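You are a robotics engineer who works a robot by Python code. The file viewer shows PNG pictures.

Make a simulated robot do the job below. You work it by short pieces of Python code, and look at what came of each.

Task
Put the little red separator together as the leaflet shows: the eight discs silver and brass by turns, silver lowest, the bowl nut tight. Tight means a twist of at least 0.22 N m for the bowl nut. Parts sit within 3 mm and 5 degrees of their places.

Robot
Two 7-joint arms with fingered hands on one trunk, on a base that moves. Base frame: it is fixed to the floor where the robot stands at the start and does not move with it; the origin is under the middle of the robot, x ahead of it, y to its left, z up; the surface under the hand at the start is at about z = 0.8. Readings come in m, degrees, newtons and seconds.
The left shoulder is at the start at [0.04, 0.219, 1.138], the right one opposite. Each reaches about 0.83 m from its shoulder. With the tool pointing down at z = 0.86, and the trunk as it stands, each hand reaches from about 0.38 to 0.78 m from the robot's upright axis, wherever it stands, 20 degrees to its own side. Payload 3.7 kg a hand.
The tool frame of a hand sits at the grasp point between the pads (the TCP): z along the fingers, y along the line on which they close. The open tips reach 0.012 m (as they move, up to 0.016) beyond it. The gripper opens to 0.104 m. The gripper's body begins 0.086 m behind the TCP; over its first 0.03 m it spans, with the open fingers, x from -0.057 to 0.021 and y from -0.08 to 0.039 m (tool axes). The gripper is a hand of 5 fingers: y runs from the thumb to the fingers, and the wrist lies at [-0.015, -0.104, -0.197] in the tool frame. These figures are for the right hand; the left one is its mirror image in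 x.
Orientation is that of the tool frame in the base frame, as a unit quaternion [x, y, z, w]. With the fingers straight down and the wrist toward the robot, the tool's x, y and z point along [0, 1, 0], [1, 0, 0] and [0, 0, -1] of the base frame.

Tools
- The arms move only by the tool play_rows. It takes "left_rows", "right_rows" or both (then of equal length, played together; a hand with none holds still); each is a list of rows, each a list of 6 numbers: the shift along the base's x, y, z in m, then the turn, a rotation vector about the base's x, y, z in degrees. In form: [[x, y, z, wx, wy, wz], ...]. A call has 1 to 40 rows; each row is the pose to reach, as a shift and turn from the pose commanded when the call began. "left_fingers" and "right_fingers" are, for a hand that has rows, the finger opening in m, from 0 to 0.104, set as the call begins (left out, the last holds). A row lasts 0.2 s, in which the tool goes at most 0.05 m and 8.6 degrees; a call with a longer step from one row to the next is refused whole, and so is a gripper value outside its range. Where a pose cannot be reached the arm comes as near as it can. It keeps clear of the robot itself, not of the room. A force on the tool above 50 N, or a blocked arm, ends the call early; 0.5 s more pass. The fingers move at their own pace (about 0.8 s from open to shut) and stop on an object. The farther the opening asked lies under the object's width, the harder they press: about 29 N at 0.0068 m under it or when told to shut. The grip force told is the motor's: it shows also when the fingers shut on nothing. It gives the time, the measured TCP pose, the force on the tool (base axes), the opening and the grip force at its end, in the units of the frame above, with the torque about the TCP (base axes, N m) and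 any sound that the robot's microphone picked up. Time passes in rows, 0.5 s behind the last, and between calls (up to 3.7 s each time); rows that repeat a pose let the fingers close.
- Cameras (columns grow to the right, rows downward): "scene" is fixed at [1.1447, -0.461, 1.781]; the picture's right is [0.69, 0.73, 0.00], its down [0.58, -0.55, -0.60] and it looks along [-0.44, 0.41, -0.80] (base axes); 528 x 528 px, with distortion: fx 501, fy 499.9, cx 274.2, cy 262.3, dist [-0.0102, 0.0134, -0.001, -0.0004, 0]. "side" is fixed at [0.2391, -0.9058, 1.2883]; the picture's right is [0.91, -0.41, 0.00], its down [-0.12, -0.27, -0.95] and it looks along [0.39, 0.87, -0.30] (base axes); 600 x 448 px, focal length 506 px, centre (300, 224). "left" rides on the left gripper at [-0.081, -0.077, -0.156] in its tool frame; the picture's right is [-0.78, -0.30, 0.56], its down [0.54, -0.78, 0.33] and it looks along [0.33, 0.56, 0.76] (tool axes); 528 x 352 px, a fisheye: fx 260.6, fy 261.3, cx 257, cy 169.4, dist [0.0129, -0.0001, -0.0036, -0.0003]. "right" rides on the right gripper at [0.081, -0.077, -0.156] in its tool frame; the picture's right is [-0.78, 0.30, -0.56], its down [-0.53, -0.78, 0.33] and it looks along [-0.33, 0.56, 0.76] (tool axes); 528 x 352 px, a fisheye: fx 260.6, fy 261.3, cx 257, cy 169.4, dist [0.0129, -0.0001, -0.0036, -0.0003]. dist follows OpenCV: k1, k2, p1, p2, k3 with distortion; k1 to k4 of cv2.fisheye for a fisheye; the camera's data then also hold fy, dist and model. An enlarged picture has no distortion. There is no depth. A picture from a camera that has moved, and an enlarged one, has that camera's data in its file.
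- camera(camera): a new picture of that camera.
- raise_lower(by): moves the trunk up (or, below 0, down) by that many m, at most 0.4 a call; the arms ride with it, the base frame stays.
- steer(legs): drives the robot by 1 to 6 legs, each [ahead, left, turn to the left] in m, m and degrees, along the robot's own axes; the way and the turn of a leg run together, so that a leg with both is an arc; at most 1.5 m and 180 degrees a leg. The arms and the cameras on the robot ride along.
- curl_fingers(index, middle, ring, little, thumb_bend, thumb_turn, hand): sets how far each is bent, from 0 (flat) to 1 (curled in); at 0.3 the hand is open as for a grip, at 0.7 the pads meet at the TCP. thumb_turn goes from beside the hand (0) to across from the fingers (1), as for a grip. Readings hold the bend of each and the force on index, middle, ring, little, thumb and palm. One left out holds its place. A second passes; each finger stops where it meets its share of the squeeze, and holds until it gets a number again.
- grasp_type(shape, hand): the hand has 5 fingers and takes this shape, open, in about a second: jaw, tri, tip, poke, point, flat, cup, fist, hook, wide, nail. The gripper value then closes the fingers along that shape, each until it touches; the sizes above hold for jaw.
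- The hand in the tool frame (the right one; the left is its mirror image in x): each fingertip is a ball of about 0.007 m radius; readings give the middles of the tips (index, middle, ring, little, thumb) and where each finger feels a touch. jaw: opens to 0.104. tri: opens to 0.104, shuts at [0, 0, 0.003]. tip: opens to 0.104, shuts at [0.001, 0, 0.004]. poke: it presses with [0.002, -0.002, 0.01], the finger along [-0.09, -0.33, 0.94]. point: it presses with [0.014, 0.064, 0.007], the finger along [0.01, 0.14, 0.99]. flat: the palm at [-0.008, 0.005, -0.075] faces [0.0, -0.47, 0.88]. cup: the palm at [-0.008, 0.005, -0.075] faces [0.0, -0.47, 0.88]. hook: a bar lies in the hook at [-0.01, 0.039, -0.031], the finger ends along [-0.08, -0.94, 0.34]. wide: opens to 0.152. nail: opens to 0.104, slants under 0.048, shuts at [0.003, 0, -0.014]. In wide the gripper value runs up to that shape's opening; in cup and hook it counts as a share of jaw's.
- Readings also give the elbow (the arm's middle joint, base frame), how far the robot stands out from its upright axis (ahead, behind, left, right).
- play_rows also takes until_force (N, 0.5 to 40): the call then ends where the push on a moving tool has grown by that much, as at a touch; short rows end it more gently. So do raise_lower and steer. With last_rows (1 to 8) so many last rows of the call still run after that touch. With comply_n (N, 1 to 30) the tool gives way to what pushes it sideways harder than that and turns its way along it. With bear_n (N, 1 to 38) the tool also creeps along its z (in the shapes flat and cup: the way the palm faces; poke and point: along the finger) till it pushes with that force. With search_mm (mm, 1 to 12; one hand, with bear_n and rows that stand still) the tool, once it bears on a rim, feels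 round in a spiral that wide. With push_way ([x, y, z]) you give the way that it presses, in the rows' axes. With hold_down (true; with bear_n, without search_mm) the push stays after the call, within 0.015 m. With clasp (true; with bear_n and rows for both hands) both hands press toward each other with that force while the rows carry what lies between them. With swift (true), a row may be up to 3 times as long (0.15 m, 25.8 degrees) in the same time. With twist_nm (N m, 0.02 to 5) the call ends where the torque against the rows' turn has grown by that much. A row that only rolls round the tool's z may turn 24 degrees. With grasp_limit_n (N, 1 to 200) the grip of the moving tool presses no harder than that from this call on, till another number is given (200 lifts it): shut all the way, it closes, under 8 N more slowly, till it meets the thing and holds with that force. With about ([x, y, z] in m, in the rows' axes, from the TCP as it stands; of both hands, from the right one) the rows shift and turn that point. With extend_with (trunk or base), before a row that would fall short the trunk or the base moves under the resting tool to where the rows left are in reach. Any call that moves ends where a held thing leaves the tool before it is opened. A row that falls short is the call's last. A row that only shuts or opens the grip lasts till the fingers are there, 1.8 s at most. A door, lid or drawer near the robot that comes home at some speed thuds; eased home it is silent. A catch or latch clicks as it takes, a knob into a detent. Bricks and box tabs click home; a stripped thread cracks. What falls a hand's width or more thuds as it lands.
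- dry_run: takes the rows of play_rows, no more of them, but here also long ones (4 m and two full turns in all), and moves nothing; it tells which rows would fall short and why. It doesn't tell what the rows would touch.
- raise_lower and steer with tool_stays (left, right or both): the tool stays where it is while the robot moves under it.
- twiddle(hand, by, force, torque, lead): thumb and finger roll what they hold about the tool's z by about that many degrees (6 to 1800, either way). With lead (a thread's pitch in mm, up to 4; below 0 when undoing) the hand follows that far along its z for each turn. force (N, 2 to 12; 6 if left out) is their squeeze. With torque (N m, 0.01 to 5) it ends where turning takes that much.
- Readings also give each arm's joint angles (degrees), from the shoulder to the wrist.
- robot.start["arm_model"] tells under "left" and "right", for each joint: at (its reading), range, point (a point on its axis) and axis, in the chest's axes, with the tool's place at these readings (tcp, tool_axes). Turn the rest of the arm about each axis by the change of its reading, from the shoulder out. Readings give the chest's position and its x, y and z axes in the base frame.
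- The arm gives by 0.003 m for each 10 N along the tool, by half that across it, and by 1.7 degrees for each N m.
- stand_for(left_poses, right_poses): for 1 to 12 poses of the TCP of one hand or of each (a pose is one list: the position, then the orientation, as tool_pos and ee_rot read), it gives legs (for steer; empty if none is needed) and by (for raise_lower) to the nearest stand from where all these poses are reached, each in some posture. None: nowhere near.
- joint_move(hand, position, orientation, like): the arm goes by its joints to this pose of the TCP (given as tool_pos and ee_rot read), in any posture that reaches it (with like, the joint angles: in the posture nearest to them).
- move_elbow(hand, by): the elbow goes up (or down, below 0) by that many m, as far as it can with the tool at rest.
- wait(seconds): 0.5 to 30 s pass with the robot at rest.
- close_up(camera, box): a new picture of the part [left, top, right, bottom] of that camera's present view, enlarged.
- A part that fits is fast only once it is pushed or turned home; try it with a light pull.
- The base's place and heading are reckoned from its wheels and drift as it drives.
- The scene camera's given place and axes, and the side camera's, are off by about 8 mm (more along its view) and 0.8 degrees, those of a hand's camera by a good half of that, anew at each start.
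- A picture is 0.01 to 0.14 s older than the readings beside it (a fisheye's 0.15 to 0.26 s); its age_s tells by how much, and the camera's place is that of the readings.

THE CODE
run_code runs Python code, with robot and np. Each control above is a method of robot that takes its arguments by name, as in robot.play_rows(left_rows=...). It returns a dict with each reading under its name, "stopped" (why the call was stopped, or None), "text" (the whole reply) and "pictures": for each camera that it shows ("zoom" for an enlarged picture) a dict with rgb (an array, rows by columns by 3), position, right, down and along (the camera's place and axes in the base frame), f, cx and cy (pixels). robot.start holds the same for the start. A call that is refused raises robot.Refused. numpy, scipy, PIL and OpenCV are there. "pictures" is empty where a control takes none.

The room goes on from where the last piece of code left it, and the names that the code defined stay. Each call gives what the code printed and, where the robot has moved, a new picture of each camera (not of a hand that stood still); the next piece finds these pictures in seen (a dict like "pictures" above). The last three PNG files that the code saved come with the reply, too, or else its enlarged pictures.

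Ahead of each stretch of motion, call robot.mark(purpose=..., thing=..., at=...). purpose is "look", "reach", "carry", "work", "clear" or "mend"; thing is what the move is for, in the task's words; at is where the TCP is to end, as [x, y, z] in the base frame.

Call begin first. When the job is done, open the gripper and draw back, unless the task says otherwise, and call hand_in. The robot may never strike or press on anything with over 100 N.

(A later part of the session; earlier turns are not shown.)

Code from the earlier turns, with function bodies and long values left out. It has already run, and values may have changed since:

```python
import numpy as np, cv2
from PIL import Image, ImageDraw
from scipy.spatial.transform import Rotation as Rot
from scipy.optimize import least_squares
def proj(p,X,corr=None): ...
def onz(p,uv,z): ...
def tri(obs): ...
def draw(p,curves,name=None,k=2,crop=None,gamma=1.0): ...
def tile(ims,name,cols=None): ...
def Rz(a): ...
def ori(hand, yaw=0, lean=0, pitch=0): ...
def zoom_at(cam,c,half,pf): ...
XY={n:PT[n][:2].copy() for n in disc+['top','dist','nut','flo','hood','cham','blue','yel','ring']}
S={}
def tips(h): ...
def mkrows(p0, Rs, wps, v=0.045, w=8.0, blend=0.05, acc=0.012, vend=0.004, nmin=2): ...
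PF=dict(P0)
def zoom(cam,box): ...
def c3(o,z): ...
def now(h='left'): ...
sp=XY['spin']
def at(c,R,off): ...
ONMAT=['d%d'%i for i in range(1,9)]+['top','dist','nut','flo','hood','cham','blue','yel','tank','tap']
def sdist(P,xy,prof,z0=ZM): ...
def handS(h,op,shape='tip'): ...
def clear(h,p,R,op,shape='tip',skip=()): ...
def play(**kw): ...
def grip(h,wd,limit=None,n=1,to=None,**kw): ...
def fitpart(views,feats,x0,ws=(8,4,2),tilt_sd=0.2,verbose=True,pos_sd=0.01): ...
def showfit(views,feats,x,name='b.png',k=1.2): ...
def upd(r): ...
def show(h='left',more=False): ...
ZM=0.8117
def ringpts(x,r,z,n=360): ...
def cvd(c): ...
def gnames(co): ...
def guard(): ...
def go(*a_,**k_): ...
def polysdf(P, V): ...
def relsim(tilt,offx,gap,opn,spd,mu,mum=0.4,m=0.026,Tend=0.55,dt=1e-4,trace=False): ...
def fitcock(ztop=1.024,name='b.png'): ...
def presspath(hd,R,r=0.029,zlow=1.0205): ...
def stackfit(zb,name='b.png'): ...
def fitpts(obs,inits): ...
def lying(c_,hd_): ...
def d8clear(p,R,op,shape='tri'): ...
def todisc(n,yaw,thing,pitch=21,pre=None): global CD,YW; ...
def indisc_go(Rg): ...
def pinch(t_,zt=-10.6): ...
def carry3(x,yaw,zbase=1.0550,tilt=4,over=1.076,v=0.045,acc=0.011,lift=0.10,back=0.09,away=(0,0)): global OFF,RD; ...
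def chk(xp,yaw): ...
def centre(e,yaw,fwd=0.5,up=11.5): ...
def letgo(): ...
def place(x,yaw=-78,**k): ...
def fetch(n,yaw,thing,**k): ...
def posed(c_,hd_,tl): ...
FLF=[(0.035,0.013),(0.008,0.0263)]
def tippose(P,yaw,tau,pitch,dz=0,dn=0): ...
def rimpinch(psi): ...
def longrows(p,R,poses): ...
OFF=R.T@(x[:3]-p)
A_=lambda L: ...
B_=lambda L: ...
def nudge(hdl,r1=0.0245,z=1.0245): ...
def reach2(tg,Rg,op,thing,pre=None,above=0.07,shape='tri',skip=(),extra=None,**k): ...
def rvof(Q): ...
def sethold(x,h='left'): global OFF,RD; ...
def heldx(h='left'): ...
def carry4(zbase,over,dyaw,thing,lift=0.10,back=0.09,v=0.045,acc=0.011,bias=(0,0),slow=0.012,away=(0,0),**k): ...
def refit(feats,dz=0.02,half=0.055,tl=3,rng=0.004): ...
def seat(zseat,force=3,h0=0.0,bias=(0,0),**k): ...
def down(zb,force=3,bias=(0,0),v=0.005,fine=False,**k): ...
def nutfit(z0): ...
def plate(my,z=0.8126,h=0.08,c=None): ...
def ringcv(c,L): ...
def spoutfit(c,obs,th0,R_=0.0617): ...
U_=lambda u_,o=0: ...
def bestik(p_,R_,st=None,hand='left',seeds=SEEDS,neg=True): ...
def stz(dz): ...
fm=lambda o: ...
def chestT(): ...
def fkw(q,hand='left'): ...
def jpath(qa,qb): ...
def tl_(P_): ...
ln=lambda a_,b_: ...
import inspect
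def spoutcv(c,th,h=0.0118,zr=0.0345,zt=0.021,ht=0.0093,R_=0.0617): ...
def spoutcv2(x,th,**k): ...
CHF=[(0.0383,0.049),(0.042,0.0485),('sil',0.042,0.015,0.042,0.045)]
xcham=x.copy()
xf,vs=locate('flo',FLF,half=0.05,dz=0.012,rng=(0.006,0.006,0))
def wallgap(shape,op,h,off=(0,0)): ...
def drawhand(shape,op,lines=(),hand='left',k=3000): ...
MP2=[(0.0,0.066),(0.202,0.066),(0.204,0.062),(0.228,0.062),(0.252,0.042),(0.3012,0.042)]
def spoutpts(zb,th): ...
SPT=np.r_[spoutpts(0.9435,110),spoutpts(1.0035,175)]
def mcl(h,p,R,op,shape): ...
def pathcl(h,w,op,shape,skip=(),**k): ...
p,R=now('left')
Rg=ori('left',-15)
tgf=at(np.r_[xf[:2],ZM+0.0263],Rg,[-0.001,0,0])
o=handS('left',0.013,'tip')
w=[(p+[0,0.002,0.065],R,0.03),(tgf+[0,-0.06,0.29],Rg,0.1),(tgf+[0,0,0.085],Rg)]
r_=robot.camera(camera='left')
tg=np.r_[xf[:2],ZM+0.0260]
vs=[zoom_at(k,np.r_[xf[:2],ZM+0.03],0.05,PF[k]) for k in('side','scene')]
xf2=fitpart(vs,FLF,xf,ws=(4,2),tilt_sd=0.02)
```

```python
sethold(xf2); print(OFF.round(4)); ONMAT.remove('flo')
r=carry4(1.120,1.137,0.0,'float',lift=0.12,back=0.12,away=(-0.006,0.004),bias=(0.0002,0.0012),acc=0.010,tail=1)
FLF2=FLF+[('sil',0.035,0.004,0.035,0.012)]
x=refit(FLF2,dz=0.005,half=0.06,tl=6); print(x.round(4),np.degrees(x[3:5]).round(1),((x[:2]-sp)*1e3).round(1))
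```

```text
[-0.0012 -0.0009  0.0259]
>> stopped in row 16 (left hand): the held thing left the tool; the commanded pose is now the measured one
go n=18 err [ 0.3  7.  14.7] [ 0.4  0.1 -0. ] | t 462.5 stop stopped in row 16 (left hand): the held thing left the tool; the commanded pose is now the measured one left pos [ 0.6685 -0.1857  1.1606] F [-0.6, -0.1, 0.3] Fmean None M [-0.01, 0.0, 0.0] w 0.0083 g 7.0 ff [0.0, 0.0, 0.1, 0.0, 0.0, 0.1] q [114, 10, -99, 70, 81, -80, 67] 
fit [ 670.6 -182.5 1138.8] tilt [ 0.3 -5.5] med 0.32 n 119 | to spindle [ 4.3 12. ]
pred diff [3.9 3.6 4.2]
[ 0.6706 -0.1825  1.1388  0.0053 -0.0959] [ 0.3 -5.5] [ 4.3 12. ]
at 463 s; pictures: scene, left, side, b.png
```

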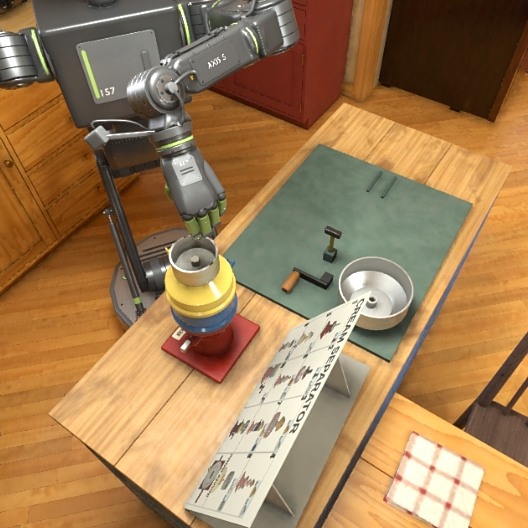

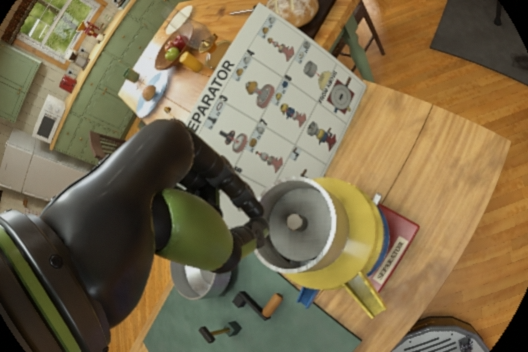

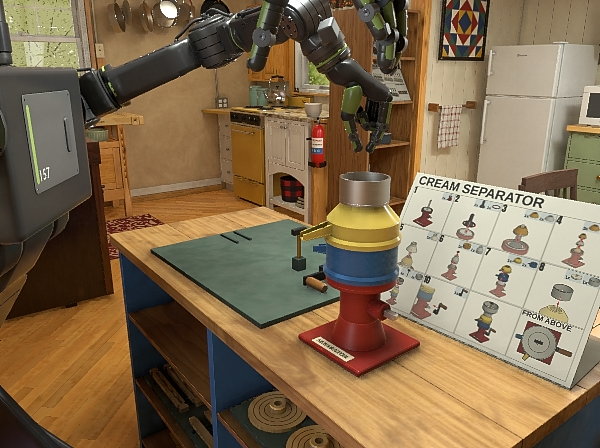

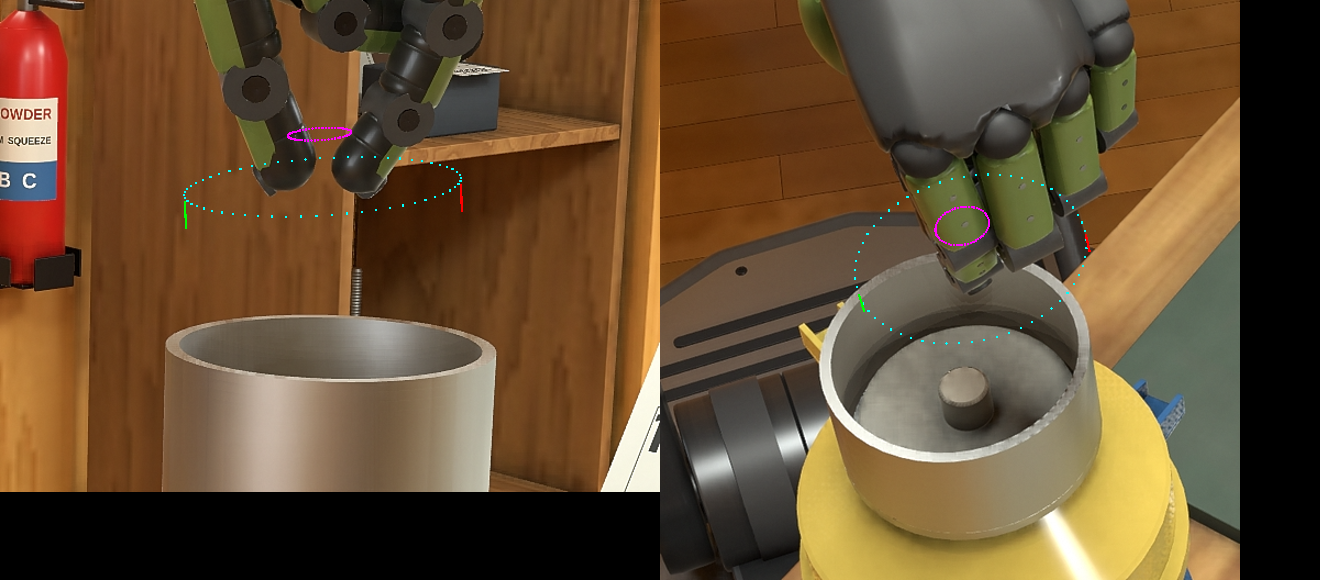

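```python
print(r['text'][:1200])
c0=np.r_[sp,1.10]
vs=[zoom_at(k,c0,0.06,PF[k]) for k in('side','scene')]
xch=fitpart(vs,CHF,xcham,ws=(3,2))
vl=zoom_at('left',c0,0.06,PF['left'])
x0=np.r_[xch[:2],xch[2]+0.010,0,0]
tile([draw(v_,[ringpts(xch,0.0383,0.049),ringpts(x0,0.035,0.013),ringpts(x0,0.008,0.0263)],k=1.6) for v_ in (vs[1],vl)],'b.png')
tile([draw(v_,[],k=1.6) for v_ in (vs[1],vl)],'a.png')
```

```text
t: 462.5
left_tool_pos: [0.6681, -0.1863, 1.1598]
left_ee_rot: [0.794, 0.608, 0.0, -0.018]
left_ft_force: [-0.6, -0.1, 0.3]
left_moment: [-0.01, 0.0, 0.0]
left_width: 0.0083
left_grasp_force: 7.0
left_shape: tip
left_bend: [0.7, 0.94, 0.96, 0.97, 0.67, 1.0]
left_finger forces: [0.0, 0.0, 0.1, 0.0, 0.0, 0.1]
left_fingertips: [[-0.0005, 0.0076, 0.0019], [0.0089, -0.0034, -0.0487], [0.0248, -0.0069, -0.0562], [0.0358, -0.0077, -0.0631], [0.0, -0.0105, 0.0012]]
left_joint angles: [113.8, 9.8, -98.7, 69.8, 80.7, -80.3, 66.8]
left_elbow: [0.5076, 0.1346, 1.3339]
right_tool_pos: [0.4375, -0.502, 1.2891]
right_ee_rot: [0.914, 0.407, 0.001, -0.001]
right_ft_force: [0.8, 1.2, 0.5]
right_moment: [0.01, 0.0, -0.01]
right_width: 0.1037
right_grasp_force: 0.0
right_shape: jaw
right_bend: [0.3, 0.3, 0.3, 0.3, 0.3, 0.97]
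right_finger forces: [0.1, 0.0, 0.1, 0.0, 0.0, 0.0]
right_fingertips: [[0.0063, 0.0583, 0.0032], [-0.0108, 0.0593, 0.0038], [-0.0282, 0.0597, 0.0005], [-0.0426, 0.0576, -0.02], [0.0003, -0.059, 0.0018]]
right_joint angles: [126.9, 57.3, -87.8, 88.2, -99.8, 99.7, -133.7]
right_elbow: [0.1075, -0.4875, 1.323]
left joints allow a turn about the tool's z of: [90.0, -60.0]
trunk travel
fit [ 667.1 -193.4 1063.6] tilt [-0. -0.] med 0.44 n 318 | to spindle [0.8 1. ]
at 463 s; pictures: b.png, a.png
```

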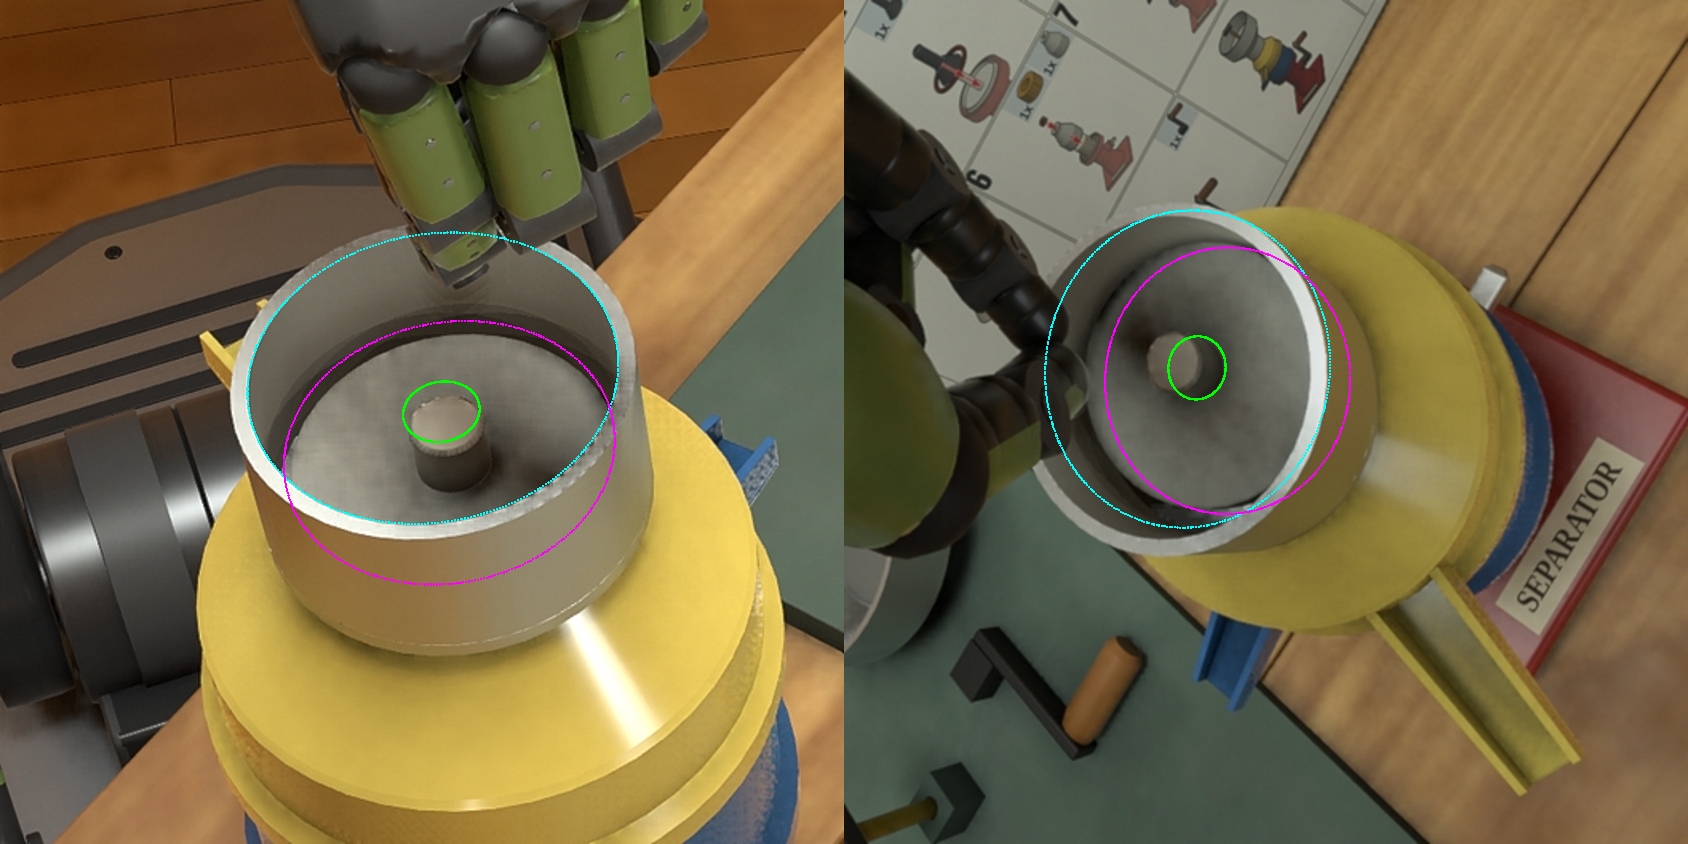

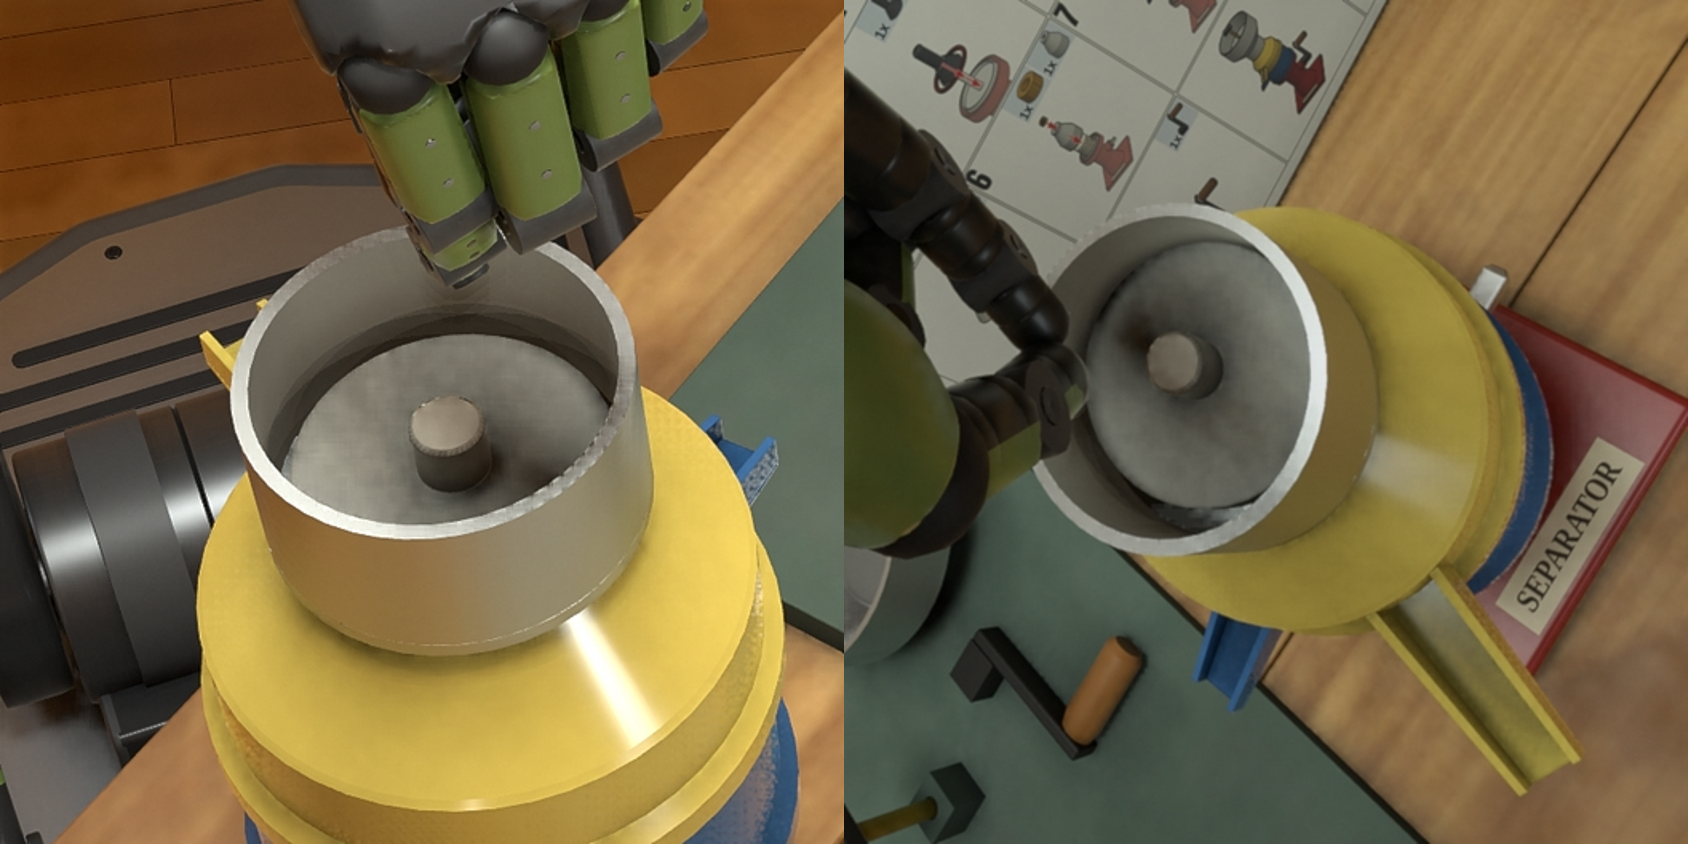

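```python
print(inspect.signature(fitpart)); print({k:(v if k!='rgb' else v.shape) for k,v in vl.items()})
import copy
def recal(v,feats,x):
    # shift the picture centre so that a known part fits
    best=None
    v2=dict(v)
    return v2
vs2=zoom_at('scene',np.r_[sp,1.10],0.045,PF['scene']); vl2=zoom_at('left',np.r_[sp,1.10],0.05,PF['left'])
Image.fromarray(vs2['rgb']).resize((1056,1056),Image.LANCZOS).save('a.png')
Image.fromarray(vl2['rgb']).resize((1056,1056),Image.LANCZOS).save('b.png')
print(vs2['rgb'].shape,vl2['rgb'].shape)
```

```text
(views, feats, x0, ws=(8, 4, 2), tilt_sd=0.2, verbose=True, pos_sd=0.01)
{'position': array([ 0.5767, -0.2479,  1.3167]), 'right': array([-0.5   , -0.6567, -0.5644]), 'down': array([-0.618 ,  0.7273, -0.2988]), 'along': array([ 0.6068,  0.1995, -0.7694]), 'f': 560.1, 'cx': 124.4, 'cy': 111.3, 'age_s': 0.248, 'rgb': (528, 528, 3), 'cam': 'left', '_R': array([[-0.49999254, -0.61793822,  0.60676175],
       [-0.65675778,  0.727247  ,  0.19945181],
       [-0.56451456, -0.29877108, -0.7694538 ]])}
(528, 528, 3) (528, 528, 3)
at 463 s; pictures: a.png, b.png
```

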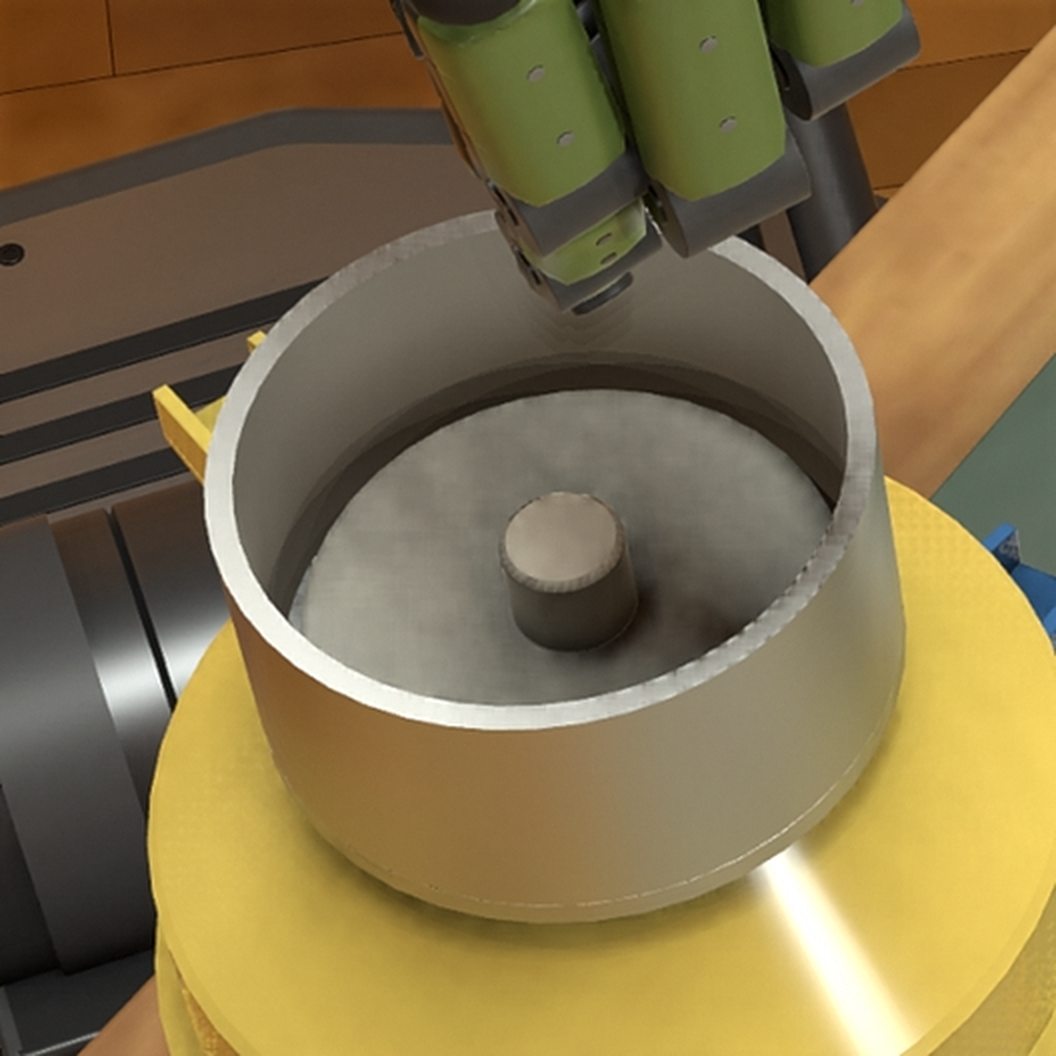

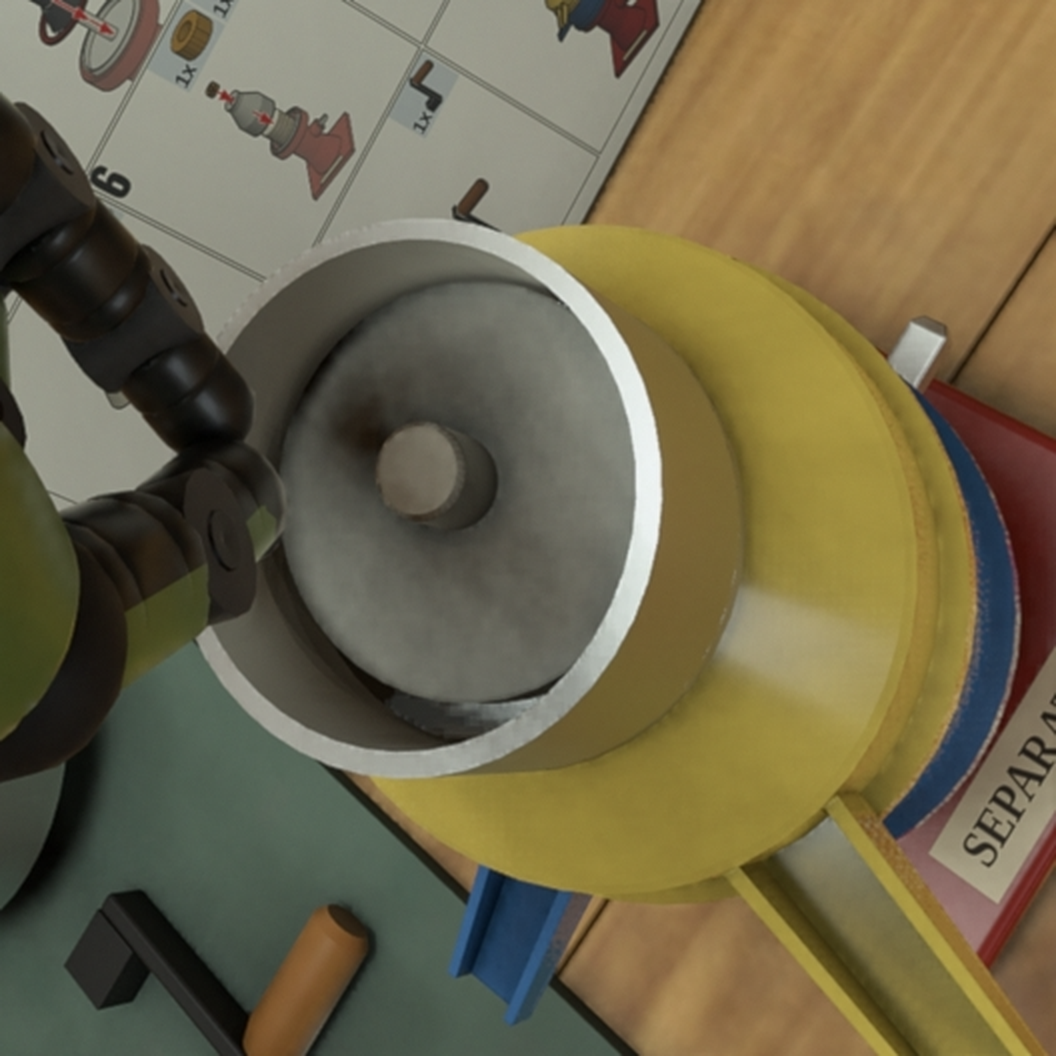

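```python
def cdist(v,ring,pts):
    u=proj(v,ring); pts=np.array(pts,float)/2
    D=np.linalg.norm(u[None]-pts[:,None],axis=2); i=D.argmin(1); t=u[(i+1)%len(u)]-u[i-1]; t/=np.linalg.norm(t,axis=1)[:,None]
    e=pts-u[i]; return e[:,0]*t[:,1]-e[:,1]*t[:,0]
rimL=[(440,241),(530,272),(600,355),(634,470),(623,580),(560,680),(470,738),(400,750),(300,722),(235,660),(260,335),(330,266)]
rimS=[(233,490),(262,385),(340,293),(430,246),(770,290),(830,370),(846,450),(818,545),(740,630),(640,685),(520,705),(400,690),(290,625),(245,550)]
# left camera: free image shift
def shifted(v,a): w=dict(v); w['cx']=v['cx']+a[0]; w['cy']=v['cy']+a[1]; return w
sL=least_squares(lambda a:cdist(shifted(vl2,a),ringpts(xch,0.0383,0.049,1440),rimL),[-10,5],diff_step=1e-2); print(sL.x,sL.fun.round(1))
sS=least_squares(lambda a:cdist(shifted(vs2,a),ringpts(xch,0.0383,0.049,1440),rimS),[1,1],diff_step=1e-2); print(sS.x,sS.fun.round(1))
vL=shifted(vl2,sL.x); vS=shifted(vs2,sS.x)
flS=[(300,600),(345,510),(440,430),(520,400),(610,390),(700,404),(780,450),(830,510)]
flL=[(470,282),(550,298),(380,310),(315,385),(284,500),(295,580),(350,660),(420,697),(480,702),(540,689)]
def res(a):
    x=np.r_[a[:3]*1e-3+xch[:3],np.radians(a[3:5])]
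    k=ringpts(x,0,0.0263)[:1]
    return np.r_[cdist(vS,ringpts(x,0.035,0.013,1440),flS),cdist(vL,ringpts(x,0.035,0.013,1440),flL),(proj(vS,k)[0]-np.array([562,538])/2)*1.5,(proj(vL,k)[0]-np.array([419,471])/2)*1.5,a[3:5]*0.3]
s=least_squares(res,[1,-1,10,0.1,0.1],diff_step=1e-2); print(s.x.round(2),s.fun.round(1))
```

```text
[-13.66564565   8.12565421] [-3.1 -2.7  1.4  2.1  0.3  0.9  0.  -0.8 -1.5 -0.7  5.3 -0.6]
[0.2765456  1.46367629] [ 0.5  0.6 -1.7 -1.2  0.7  1.  -0.1 -0.6 -0.1 -1.   0.1 -0.4 -0.3  1.1]
[ 3.42 -1.7  10.27 -0.83  0.26] [-0.2  2.1  0.9  0.3 -0.5 -1.5 -0.5 -0.8 -1.6 -2.2 -0.6  2.7  2.6  0.3
 -0.5 -0.4 -0.1 -1.2 -0.3  1.6  0.1  1.6 -0.3  0.1]
at 463 s; pictures: none, as the robot has not moved
```

```python
T_=tips('left')[[0,4]]; print(T_.round(4))
vs=[zoom_at(k,T_.mean(0)+[0,0,-0.005],0.035,PF[k]) for k in('side','scene')]
def ballcv(v,c,r=0.0075):
    n=c-v['position']; n/=np.linalg.norm(n); a=np.cross(n,[0,0,1.]); a/=np.linalg.norm(a); b=np.cross(n,a); t=np.linspace(0,2*np.pi,60)
    return c+r*(np.cos(t)[:,None]*a+np.sin(t)[:,None]*b)
tile([draw(v,[ballcv(v,c_) for c_ in T_],k=1.4) for v in vs],'a.png')
```

```text
[[ 0.6756 -0.1881  1.1585]
 [ 0.6583 -0.183   1.1597]]
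at 463 s; pictures: a.png
```

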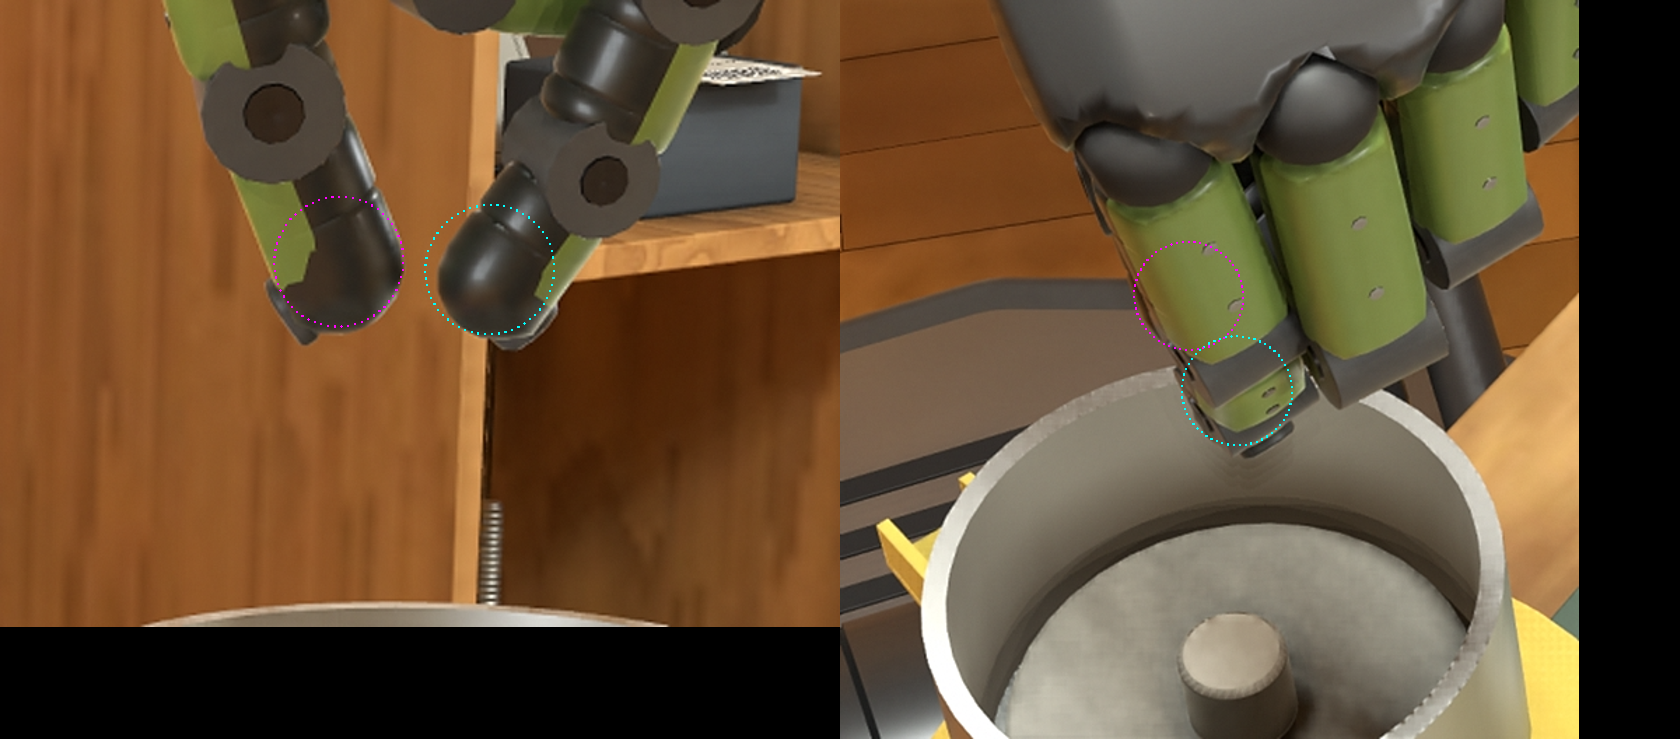

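```python
kn=xch[:2]+[0.0030,-0.0015]
Rg=ori('left',-15); p,R=now('left')
tg=np.r_[kn,1.1075]
robot.mark(purpose='mend',thing='float',at=tg.tolist())
go('left',[(tg+[0,0,0.022],Rg,0.012),(tg,Rg)],fingers=0.0085,v=0.012,acc=0.005,vend=0.0015,grasp_limit_n=200,tail=2)
print(S['left_fingertips'],S['left_finger forces'])
vs=[zoom_at(k,np.r_[sp,1.105],0.05,PF[k]) for k in('side','scene','left')]
tile([draw(v,[],k=1.2) for v in vs],'a.png')
```

```text
go n=10 err [-0.4  0.2  0.3] [-0.1  0.1  0.1] | t 464.7 stop None left pos [ 0.6696 -0.1947  1.1078] F [-0.1, 0.6, 2.2] Fmean [0.55, 0.18, 2.85] M [0.02, -0.01, 0.0] w 0.0096 g 0.0 ff [1.5, 0.0, 0.0, 0.1, 1.0, 0.0] q [109, 11, -101, 74, 74, -76, 73] touch [[-0.0012, 0.0068, 0.0075], None, None, None, [-0.0006, -0.0062, 0.0078]]
[[-0.0019, 0.0105, 0.004], [0.0085, -0.0044, -0.0474], [0.0244, -0.0067, -0.0555], [0.0366, -0.008, -0.0617], [0.0001, -0.0118, 0.0032]] [1.5, 0.0, 0.0, 0.1, 1.0, 0.0]
at 465 s; pictures: scene, left, side
```

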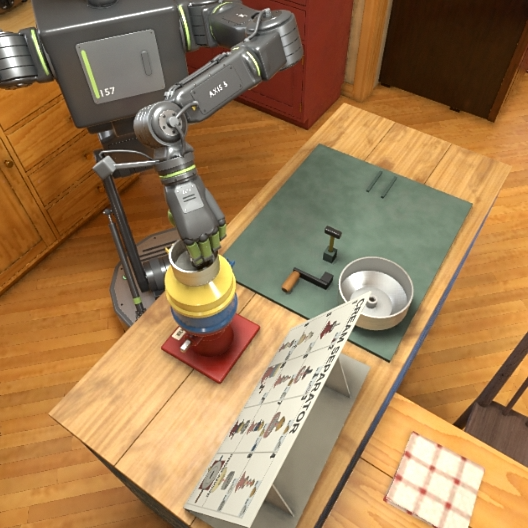

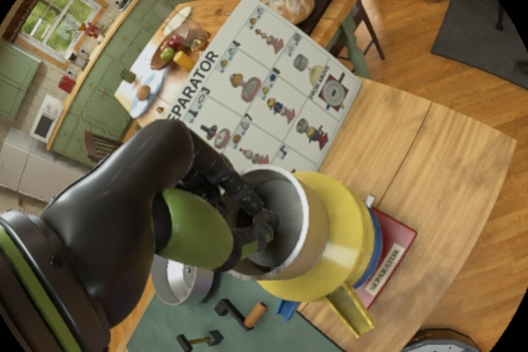

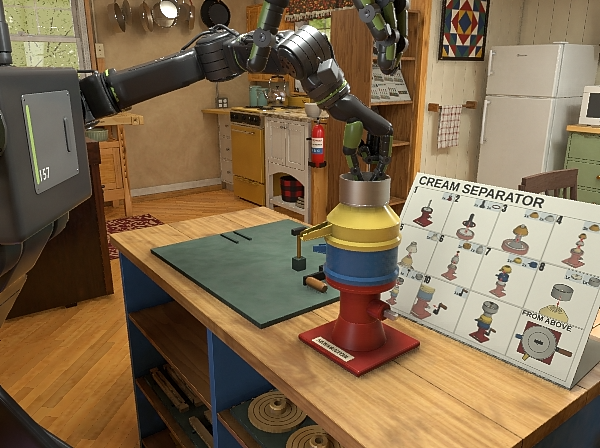

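```python
p,R=now('left')
robot.mark(purpose='mend',thing='float',at=(p+[-0.0034,0.0017,0]).tolist())
play(left_rows=[[-0.0012,0.0006,0.0001,0,0,0],[-0.0024,0.0012,0.0002,0,0,0],[-0.0034,0.0017,0.0003,0,0,0],[-0.0034,0.0017,0.0003,0,0,0]]); now('left'); show('left')
print(S['left_fingertips'])
vs=[zoom_at(k,np.r_[sp,1.10],0.05,PF[k]) for k in('scene','left')]
x0=np.r_[xch[:2],xch[2]+0.0103,0,0]
tile([draw(v_,[ringpts(xch,0.0383,0.049,120),ringpts(x0,0.035,0.013,120),ringpts(x0,0.008,0.013,40)],k=1.7) for v_ in vs],'b.png')
```

```text
t 466.7 stop None left pos [ 0.6636 -0.1934  1.1077] F [-1.0, -0.9, 1.5] Fmean None M [0.04, 0.02, -0.02] w 0.01 g 0.0 ff [1.1, 0.1, 0.1, 0.0, 1.3, 0.1] q [109, 11, -101, 76, 74, -76, 74] touch [[-0.0017, 0.0067, 0.0081], None, None, None, [-0.0001, -0.008, 0.0078]]
[[-0.0019, 0.0105, 0.004], [0.0085, -0.0044, -0.0474], [0.0244, -0.0067, -0.0555], [0.0366, -0.008, -0.0617], [-0.0001, -0.0132, 0.0025]]
at 467 s; pictures: scene, left, side, b.png
```

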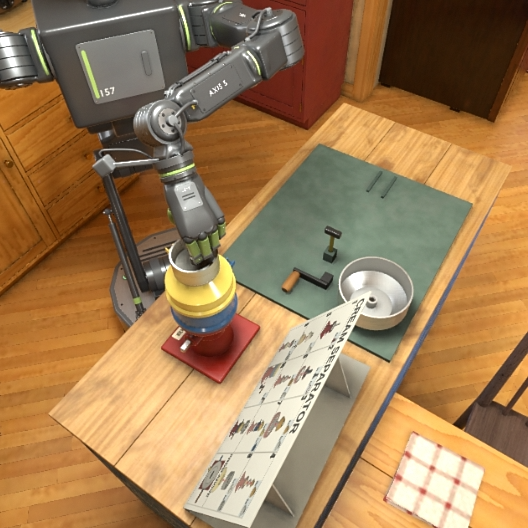

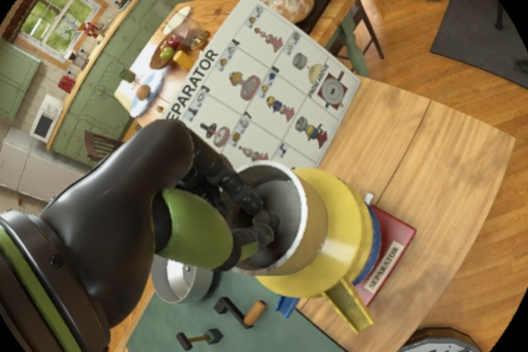

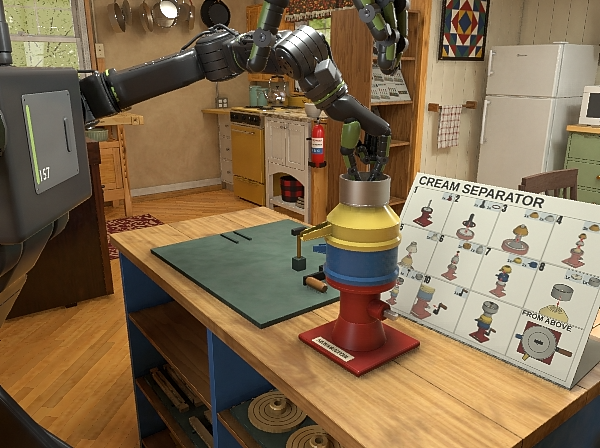

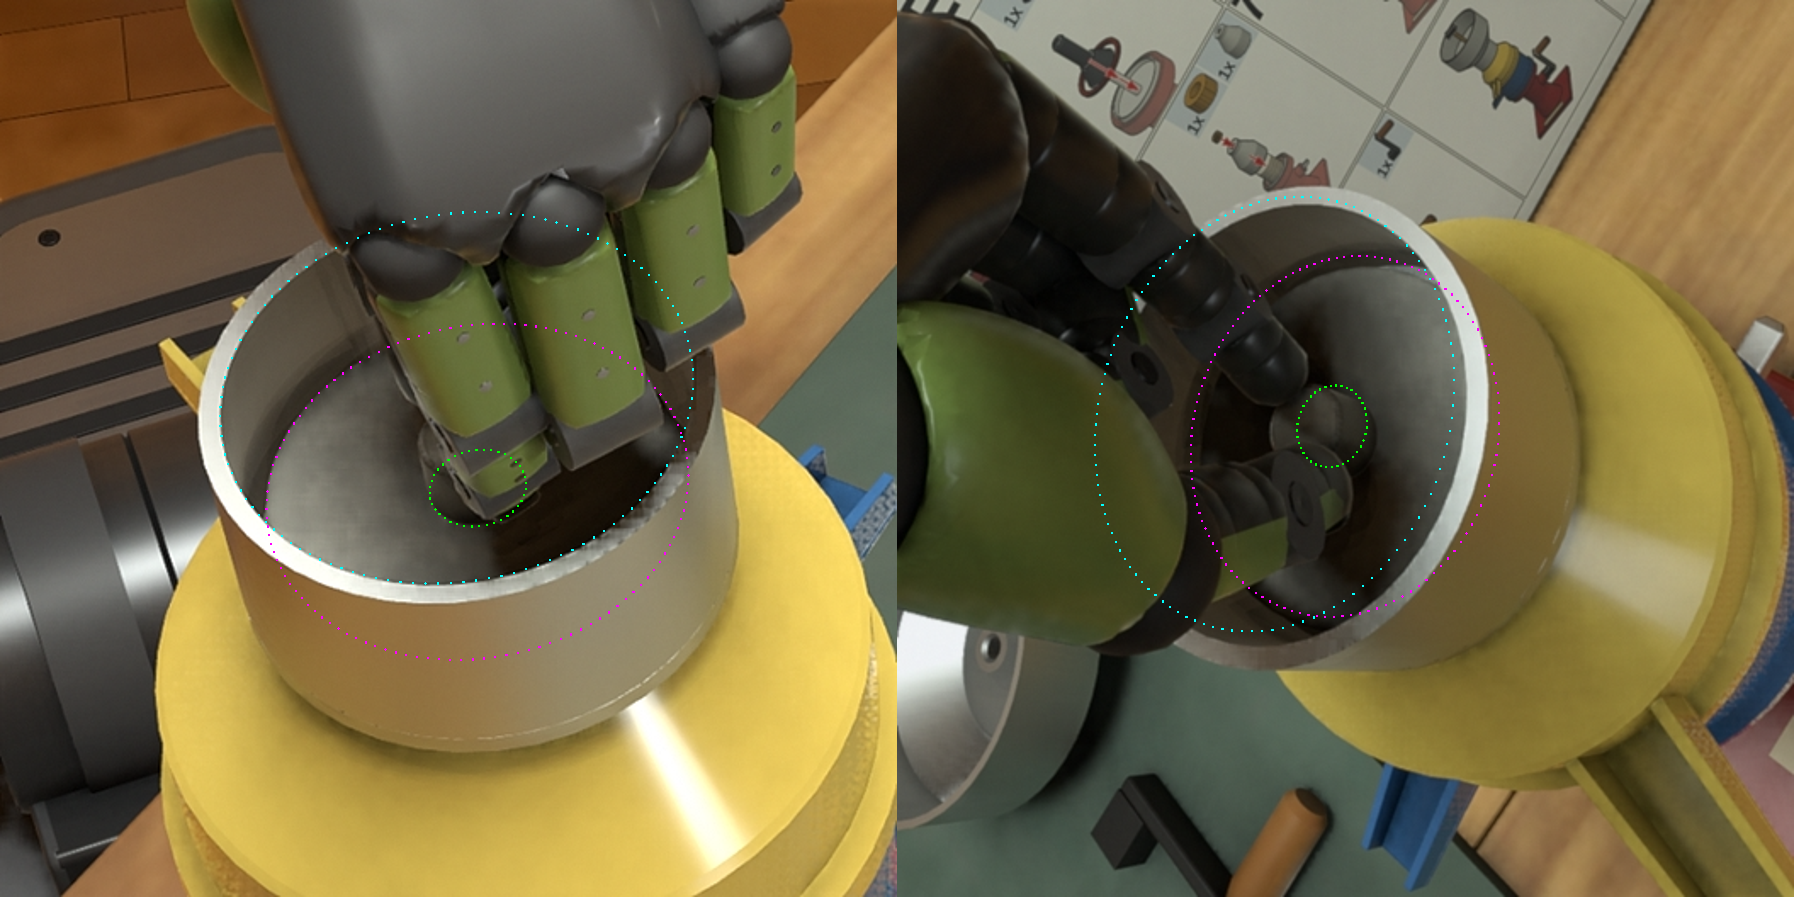

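```python
TKF=[(0.0762,0.086),(0.080,0.0855),(0.012,0.035)]
vt=zoom_at('scene',c3('tank',ZM+0.06),0.095,PF['scene'])
xt=fitpart([vt],TKF,np.r_[XY['tank'],ZM,0,0],ws=(4,2),tilt_sd=0.003,pos_sd=0.002); 
vb=zoom_at('scene',c3('tank',ZM+0.03),0.03,PF['scene'])
tile([draw(vt,[ringpts(xt,0.0762,0.086,120),ringpts(xt,0.08,0.086,120)],k=1.5),draw(vb,[ringpts(xt,0.012,0.035,60),ringpts(xt,0.012,0.011,60),ringpts(xt,0.006,0.035,40)],k=1.5)],'b.png')
fs=robot.camera(camera='scene')['pictures']['scene']; fd=robot.camera(camera='side')['pictures']['side']
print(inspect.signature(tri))
z1=zoom('scene',[335,275,385,325]); z2=zoom('side',[393,155,443,192])
tile([draw(z1,[],k=1),draw(z2,[],k=1)],'a.png')
```

```text
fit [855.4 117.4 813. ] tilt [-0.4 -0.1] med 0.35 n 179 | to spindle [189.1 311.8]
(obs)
at 467 s; pictures: b.png, a.png
```

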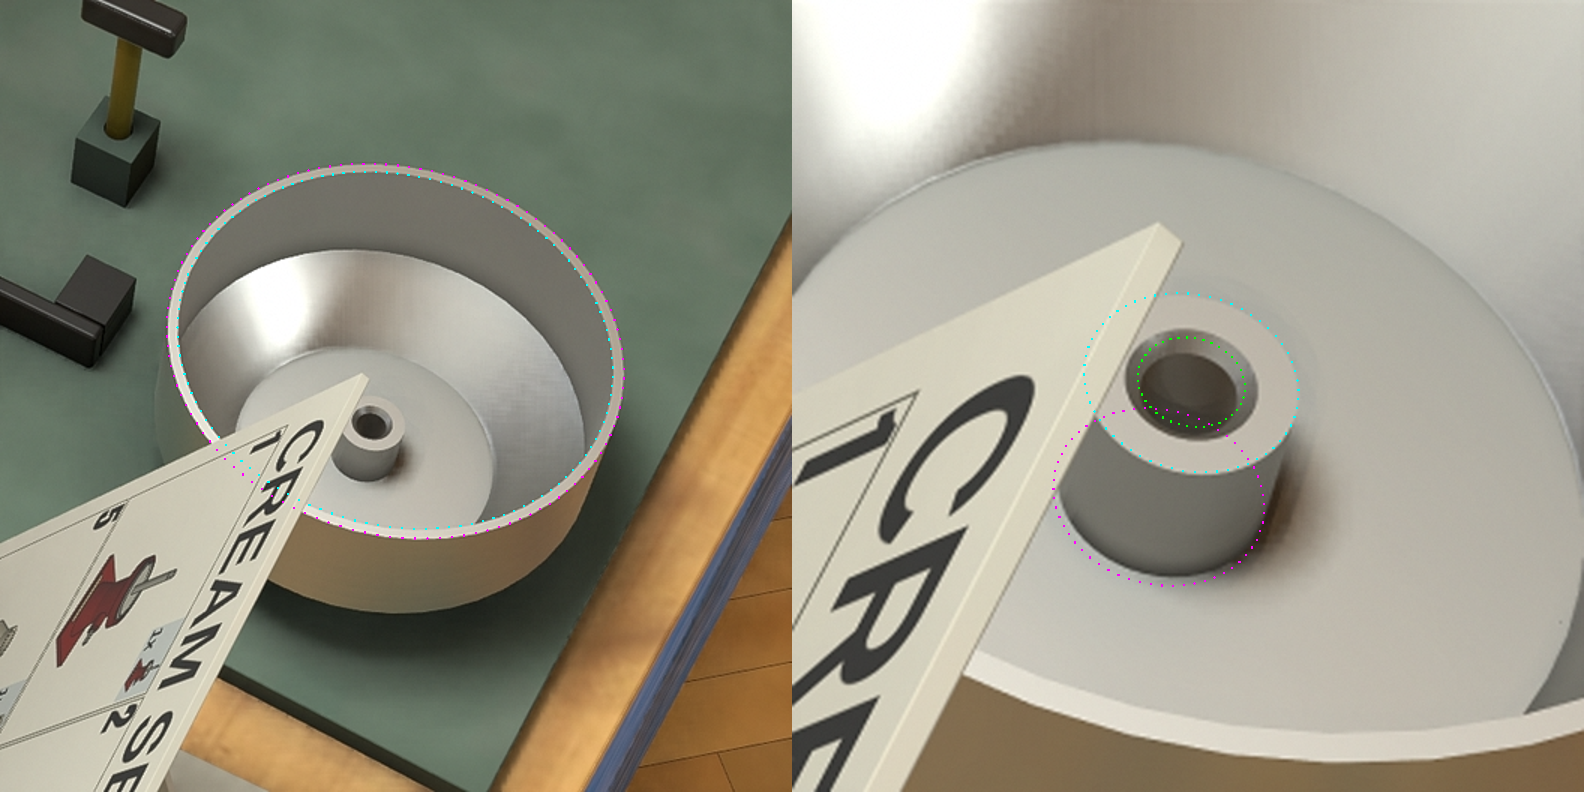

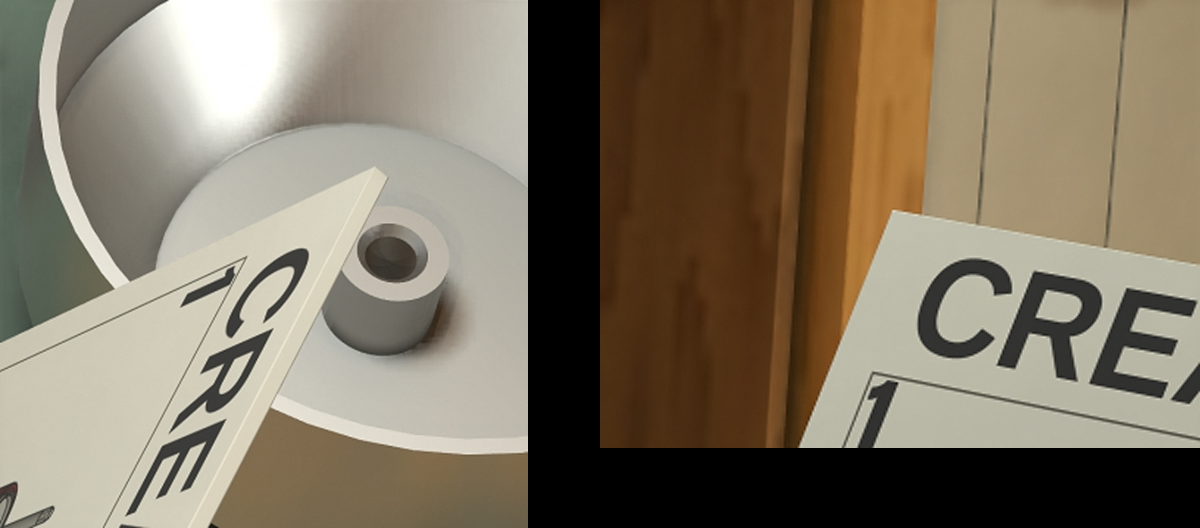

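```python
LC=tri([(z1,(375,167)),(z2,(292,210))]); print(LC)
xt0=np.r_[XY['tank'],ZM,0,0]
print(onz(vb,((1191-792)/1.5,383/1.5),ZM+0.035), onz(vb,((1191-792)/1.5,383/1.5),ZM+0.0363))
def tankgap(shape,op,ztcp,off=(0.002,0)):
    o=handS('left',op,shape); r=np.hypot(o[:,0]-off[0],o[:,1]-off[1]); z=ztcp-o[:,2]
    pts=np.r_[np.linspace([0.013,0.013],[0.045,0.013],20),np.linspace([0.045,0.013],[0.0762,0.042],20),np.linspace([0.0762,0.042],[0.0762,0.086],30)]
    d=np.linalg.norm(np.c_[r,z][:,None]-pts[None],axis=2).min(1)-o[:,3]; i=np.argsort(d); return [(round(d[j]*1e3),(o[j]*1e3).round().tolist()) for j in i[[0,4,8]]]
for op in(0.02,0.04,0.05): print(op,tankgap('tri',op,0.029))
tile([drawhand('tri',0.042,[[(0.0762,0.057),(0.0762,0.013),(0.045,-0.016),(0.012,-0.016),(0.012,0.006),(0,0.006)]])],'a.png')
```

```text
[ 0.91086692 -0.00291538  1.06548915]
[0.85505715 0.11825502 0.8467    ] [0.85546462 0.11747133 0.848     ]
0.02 [(5, [0.0, -17.0, 2.0, 9.0]), (10, [11.0, 21.0, -2.0, 8.0]), (15, [48.0, 27.0, -60.0, 9.0])]
0.04 [(5, [0.0, -27.0, 2.0, 9.0]), (10, [-0.0, 29.0, -2.0, 8.0]), (15, [48.0, 27.0, -60.0, 9.0])]
0.05 [(5, [0.0, -32.0, 2.0, 9.0]), (10, [11.0, 35.0, -2.0, 8.0]), (14, [-1.0, 35.0, -6.0, 8.0])]
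at 467 s; pictures: a.png
```

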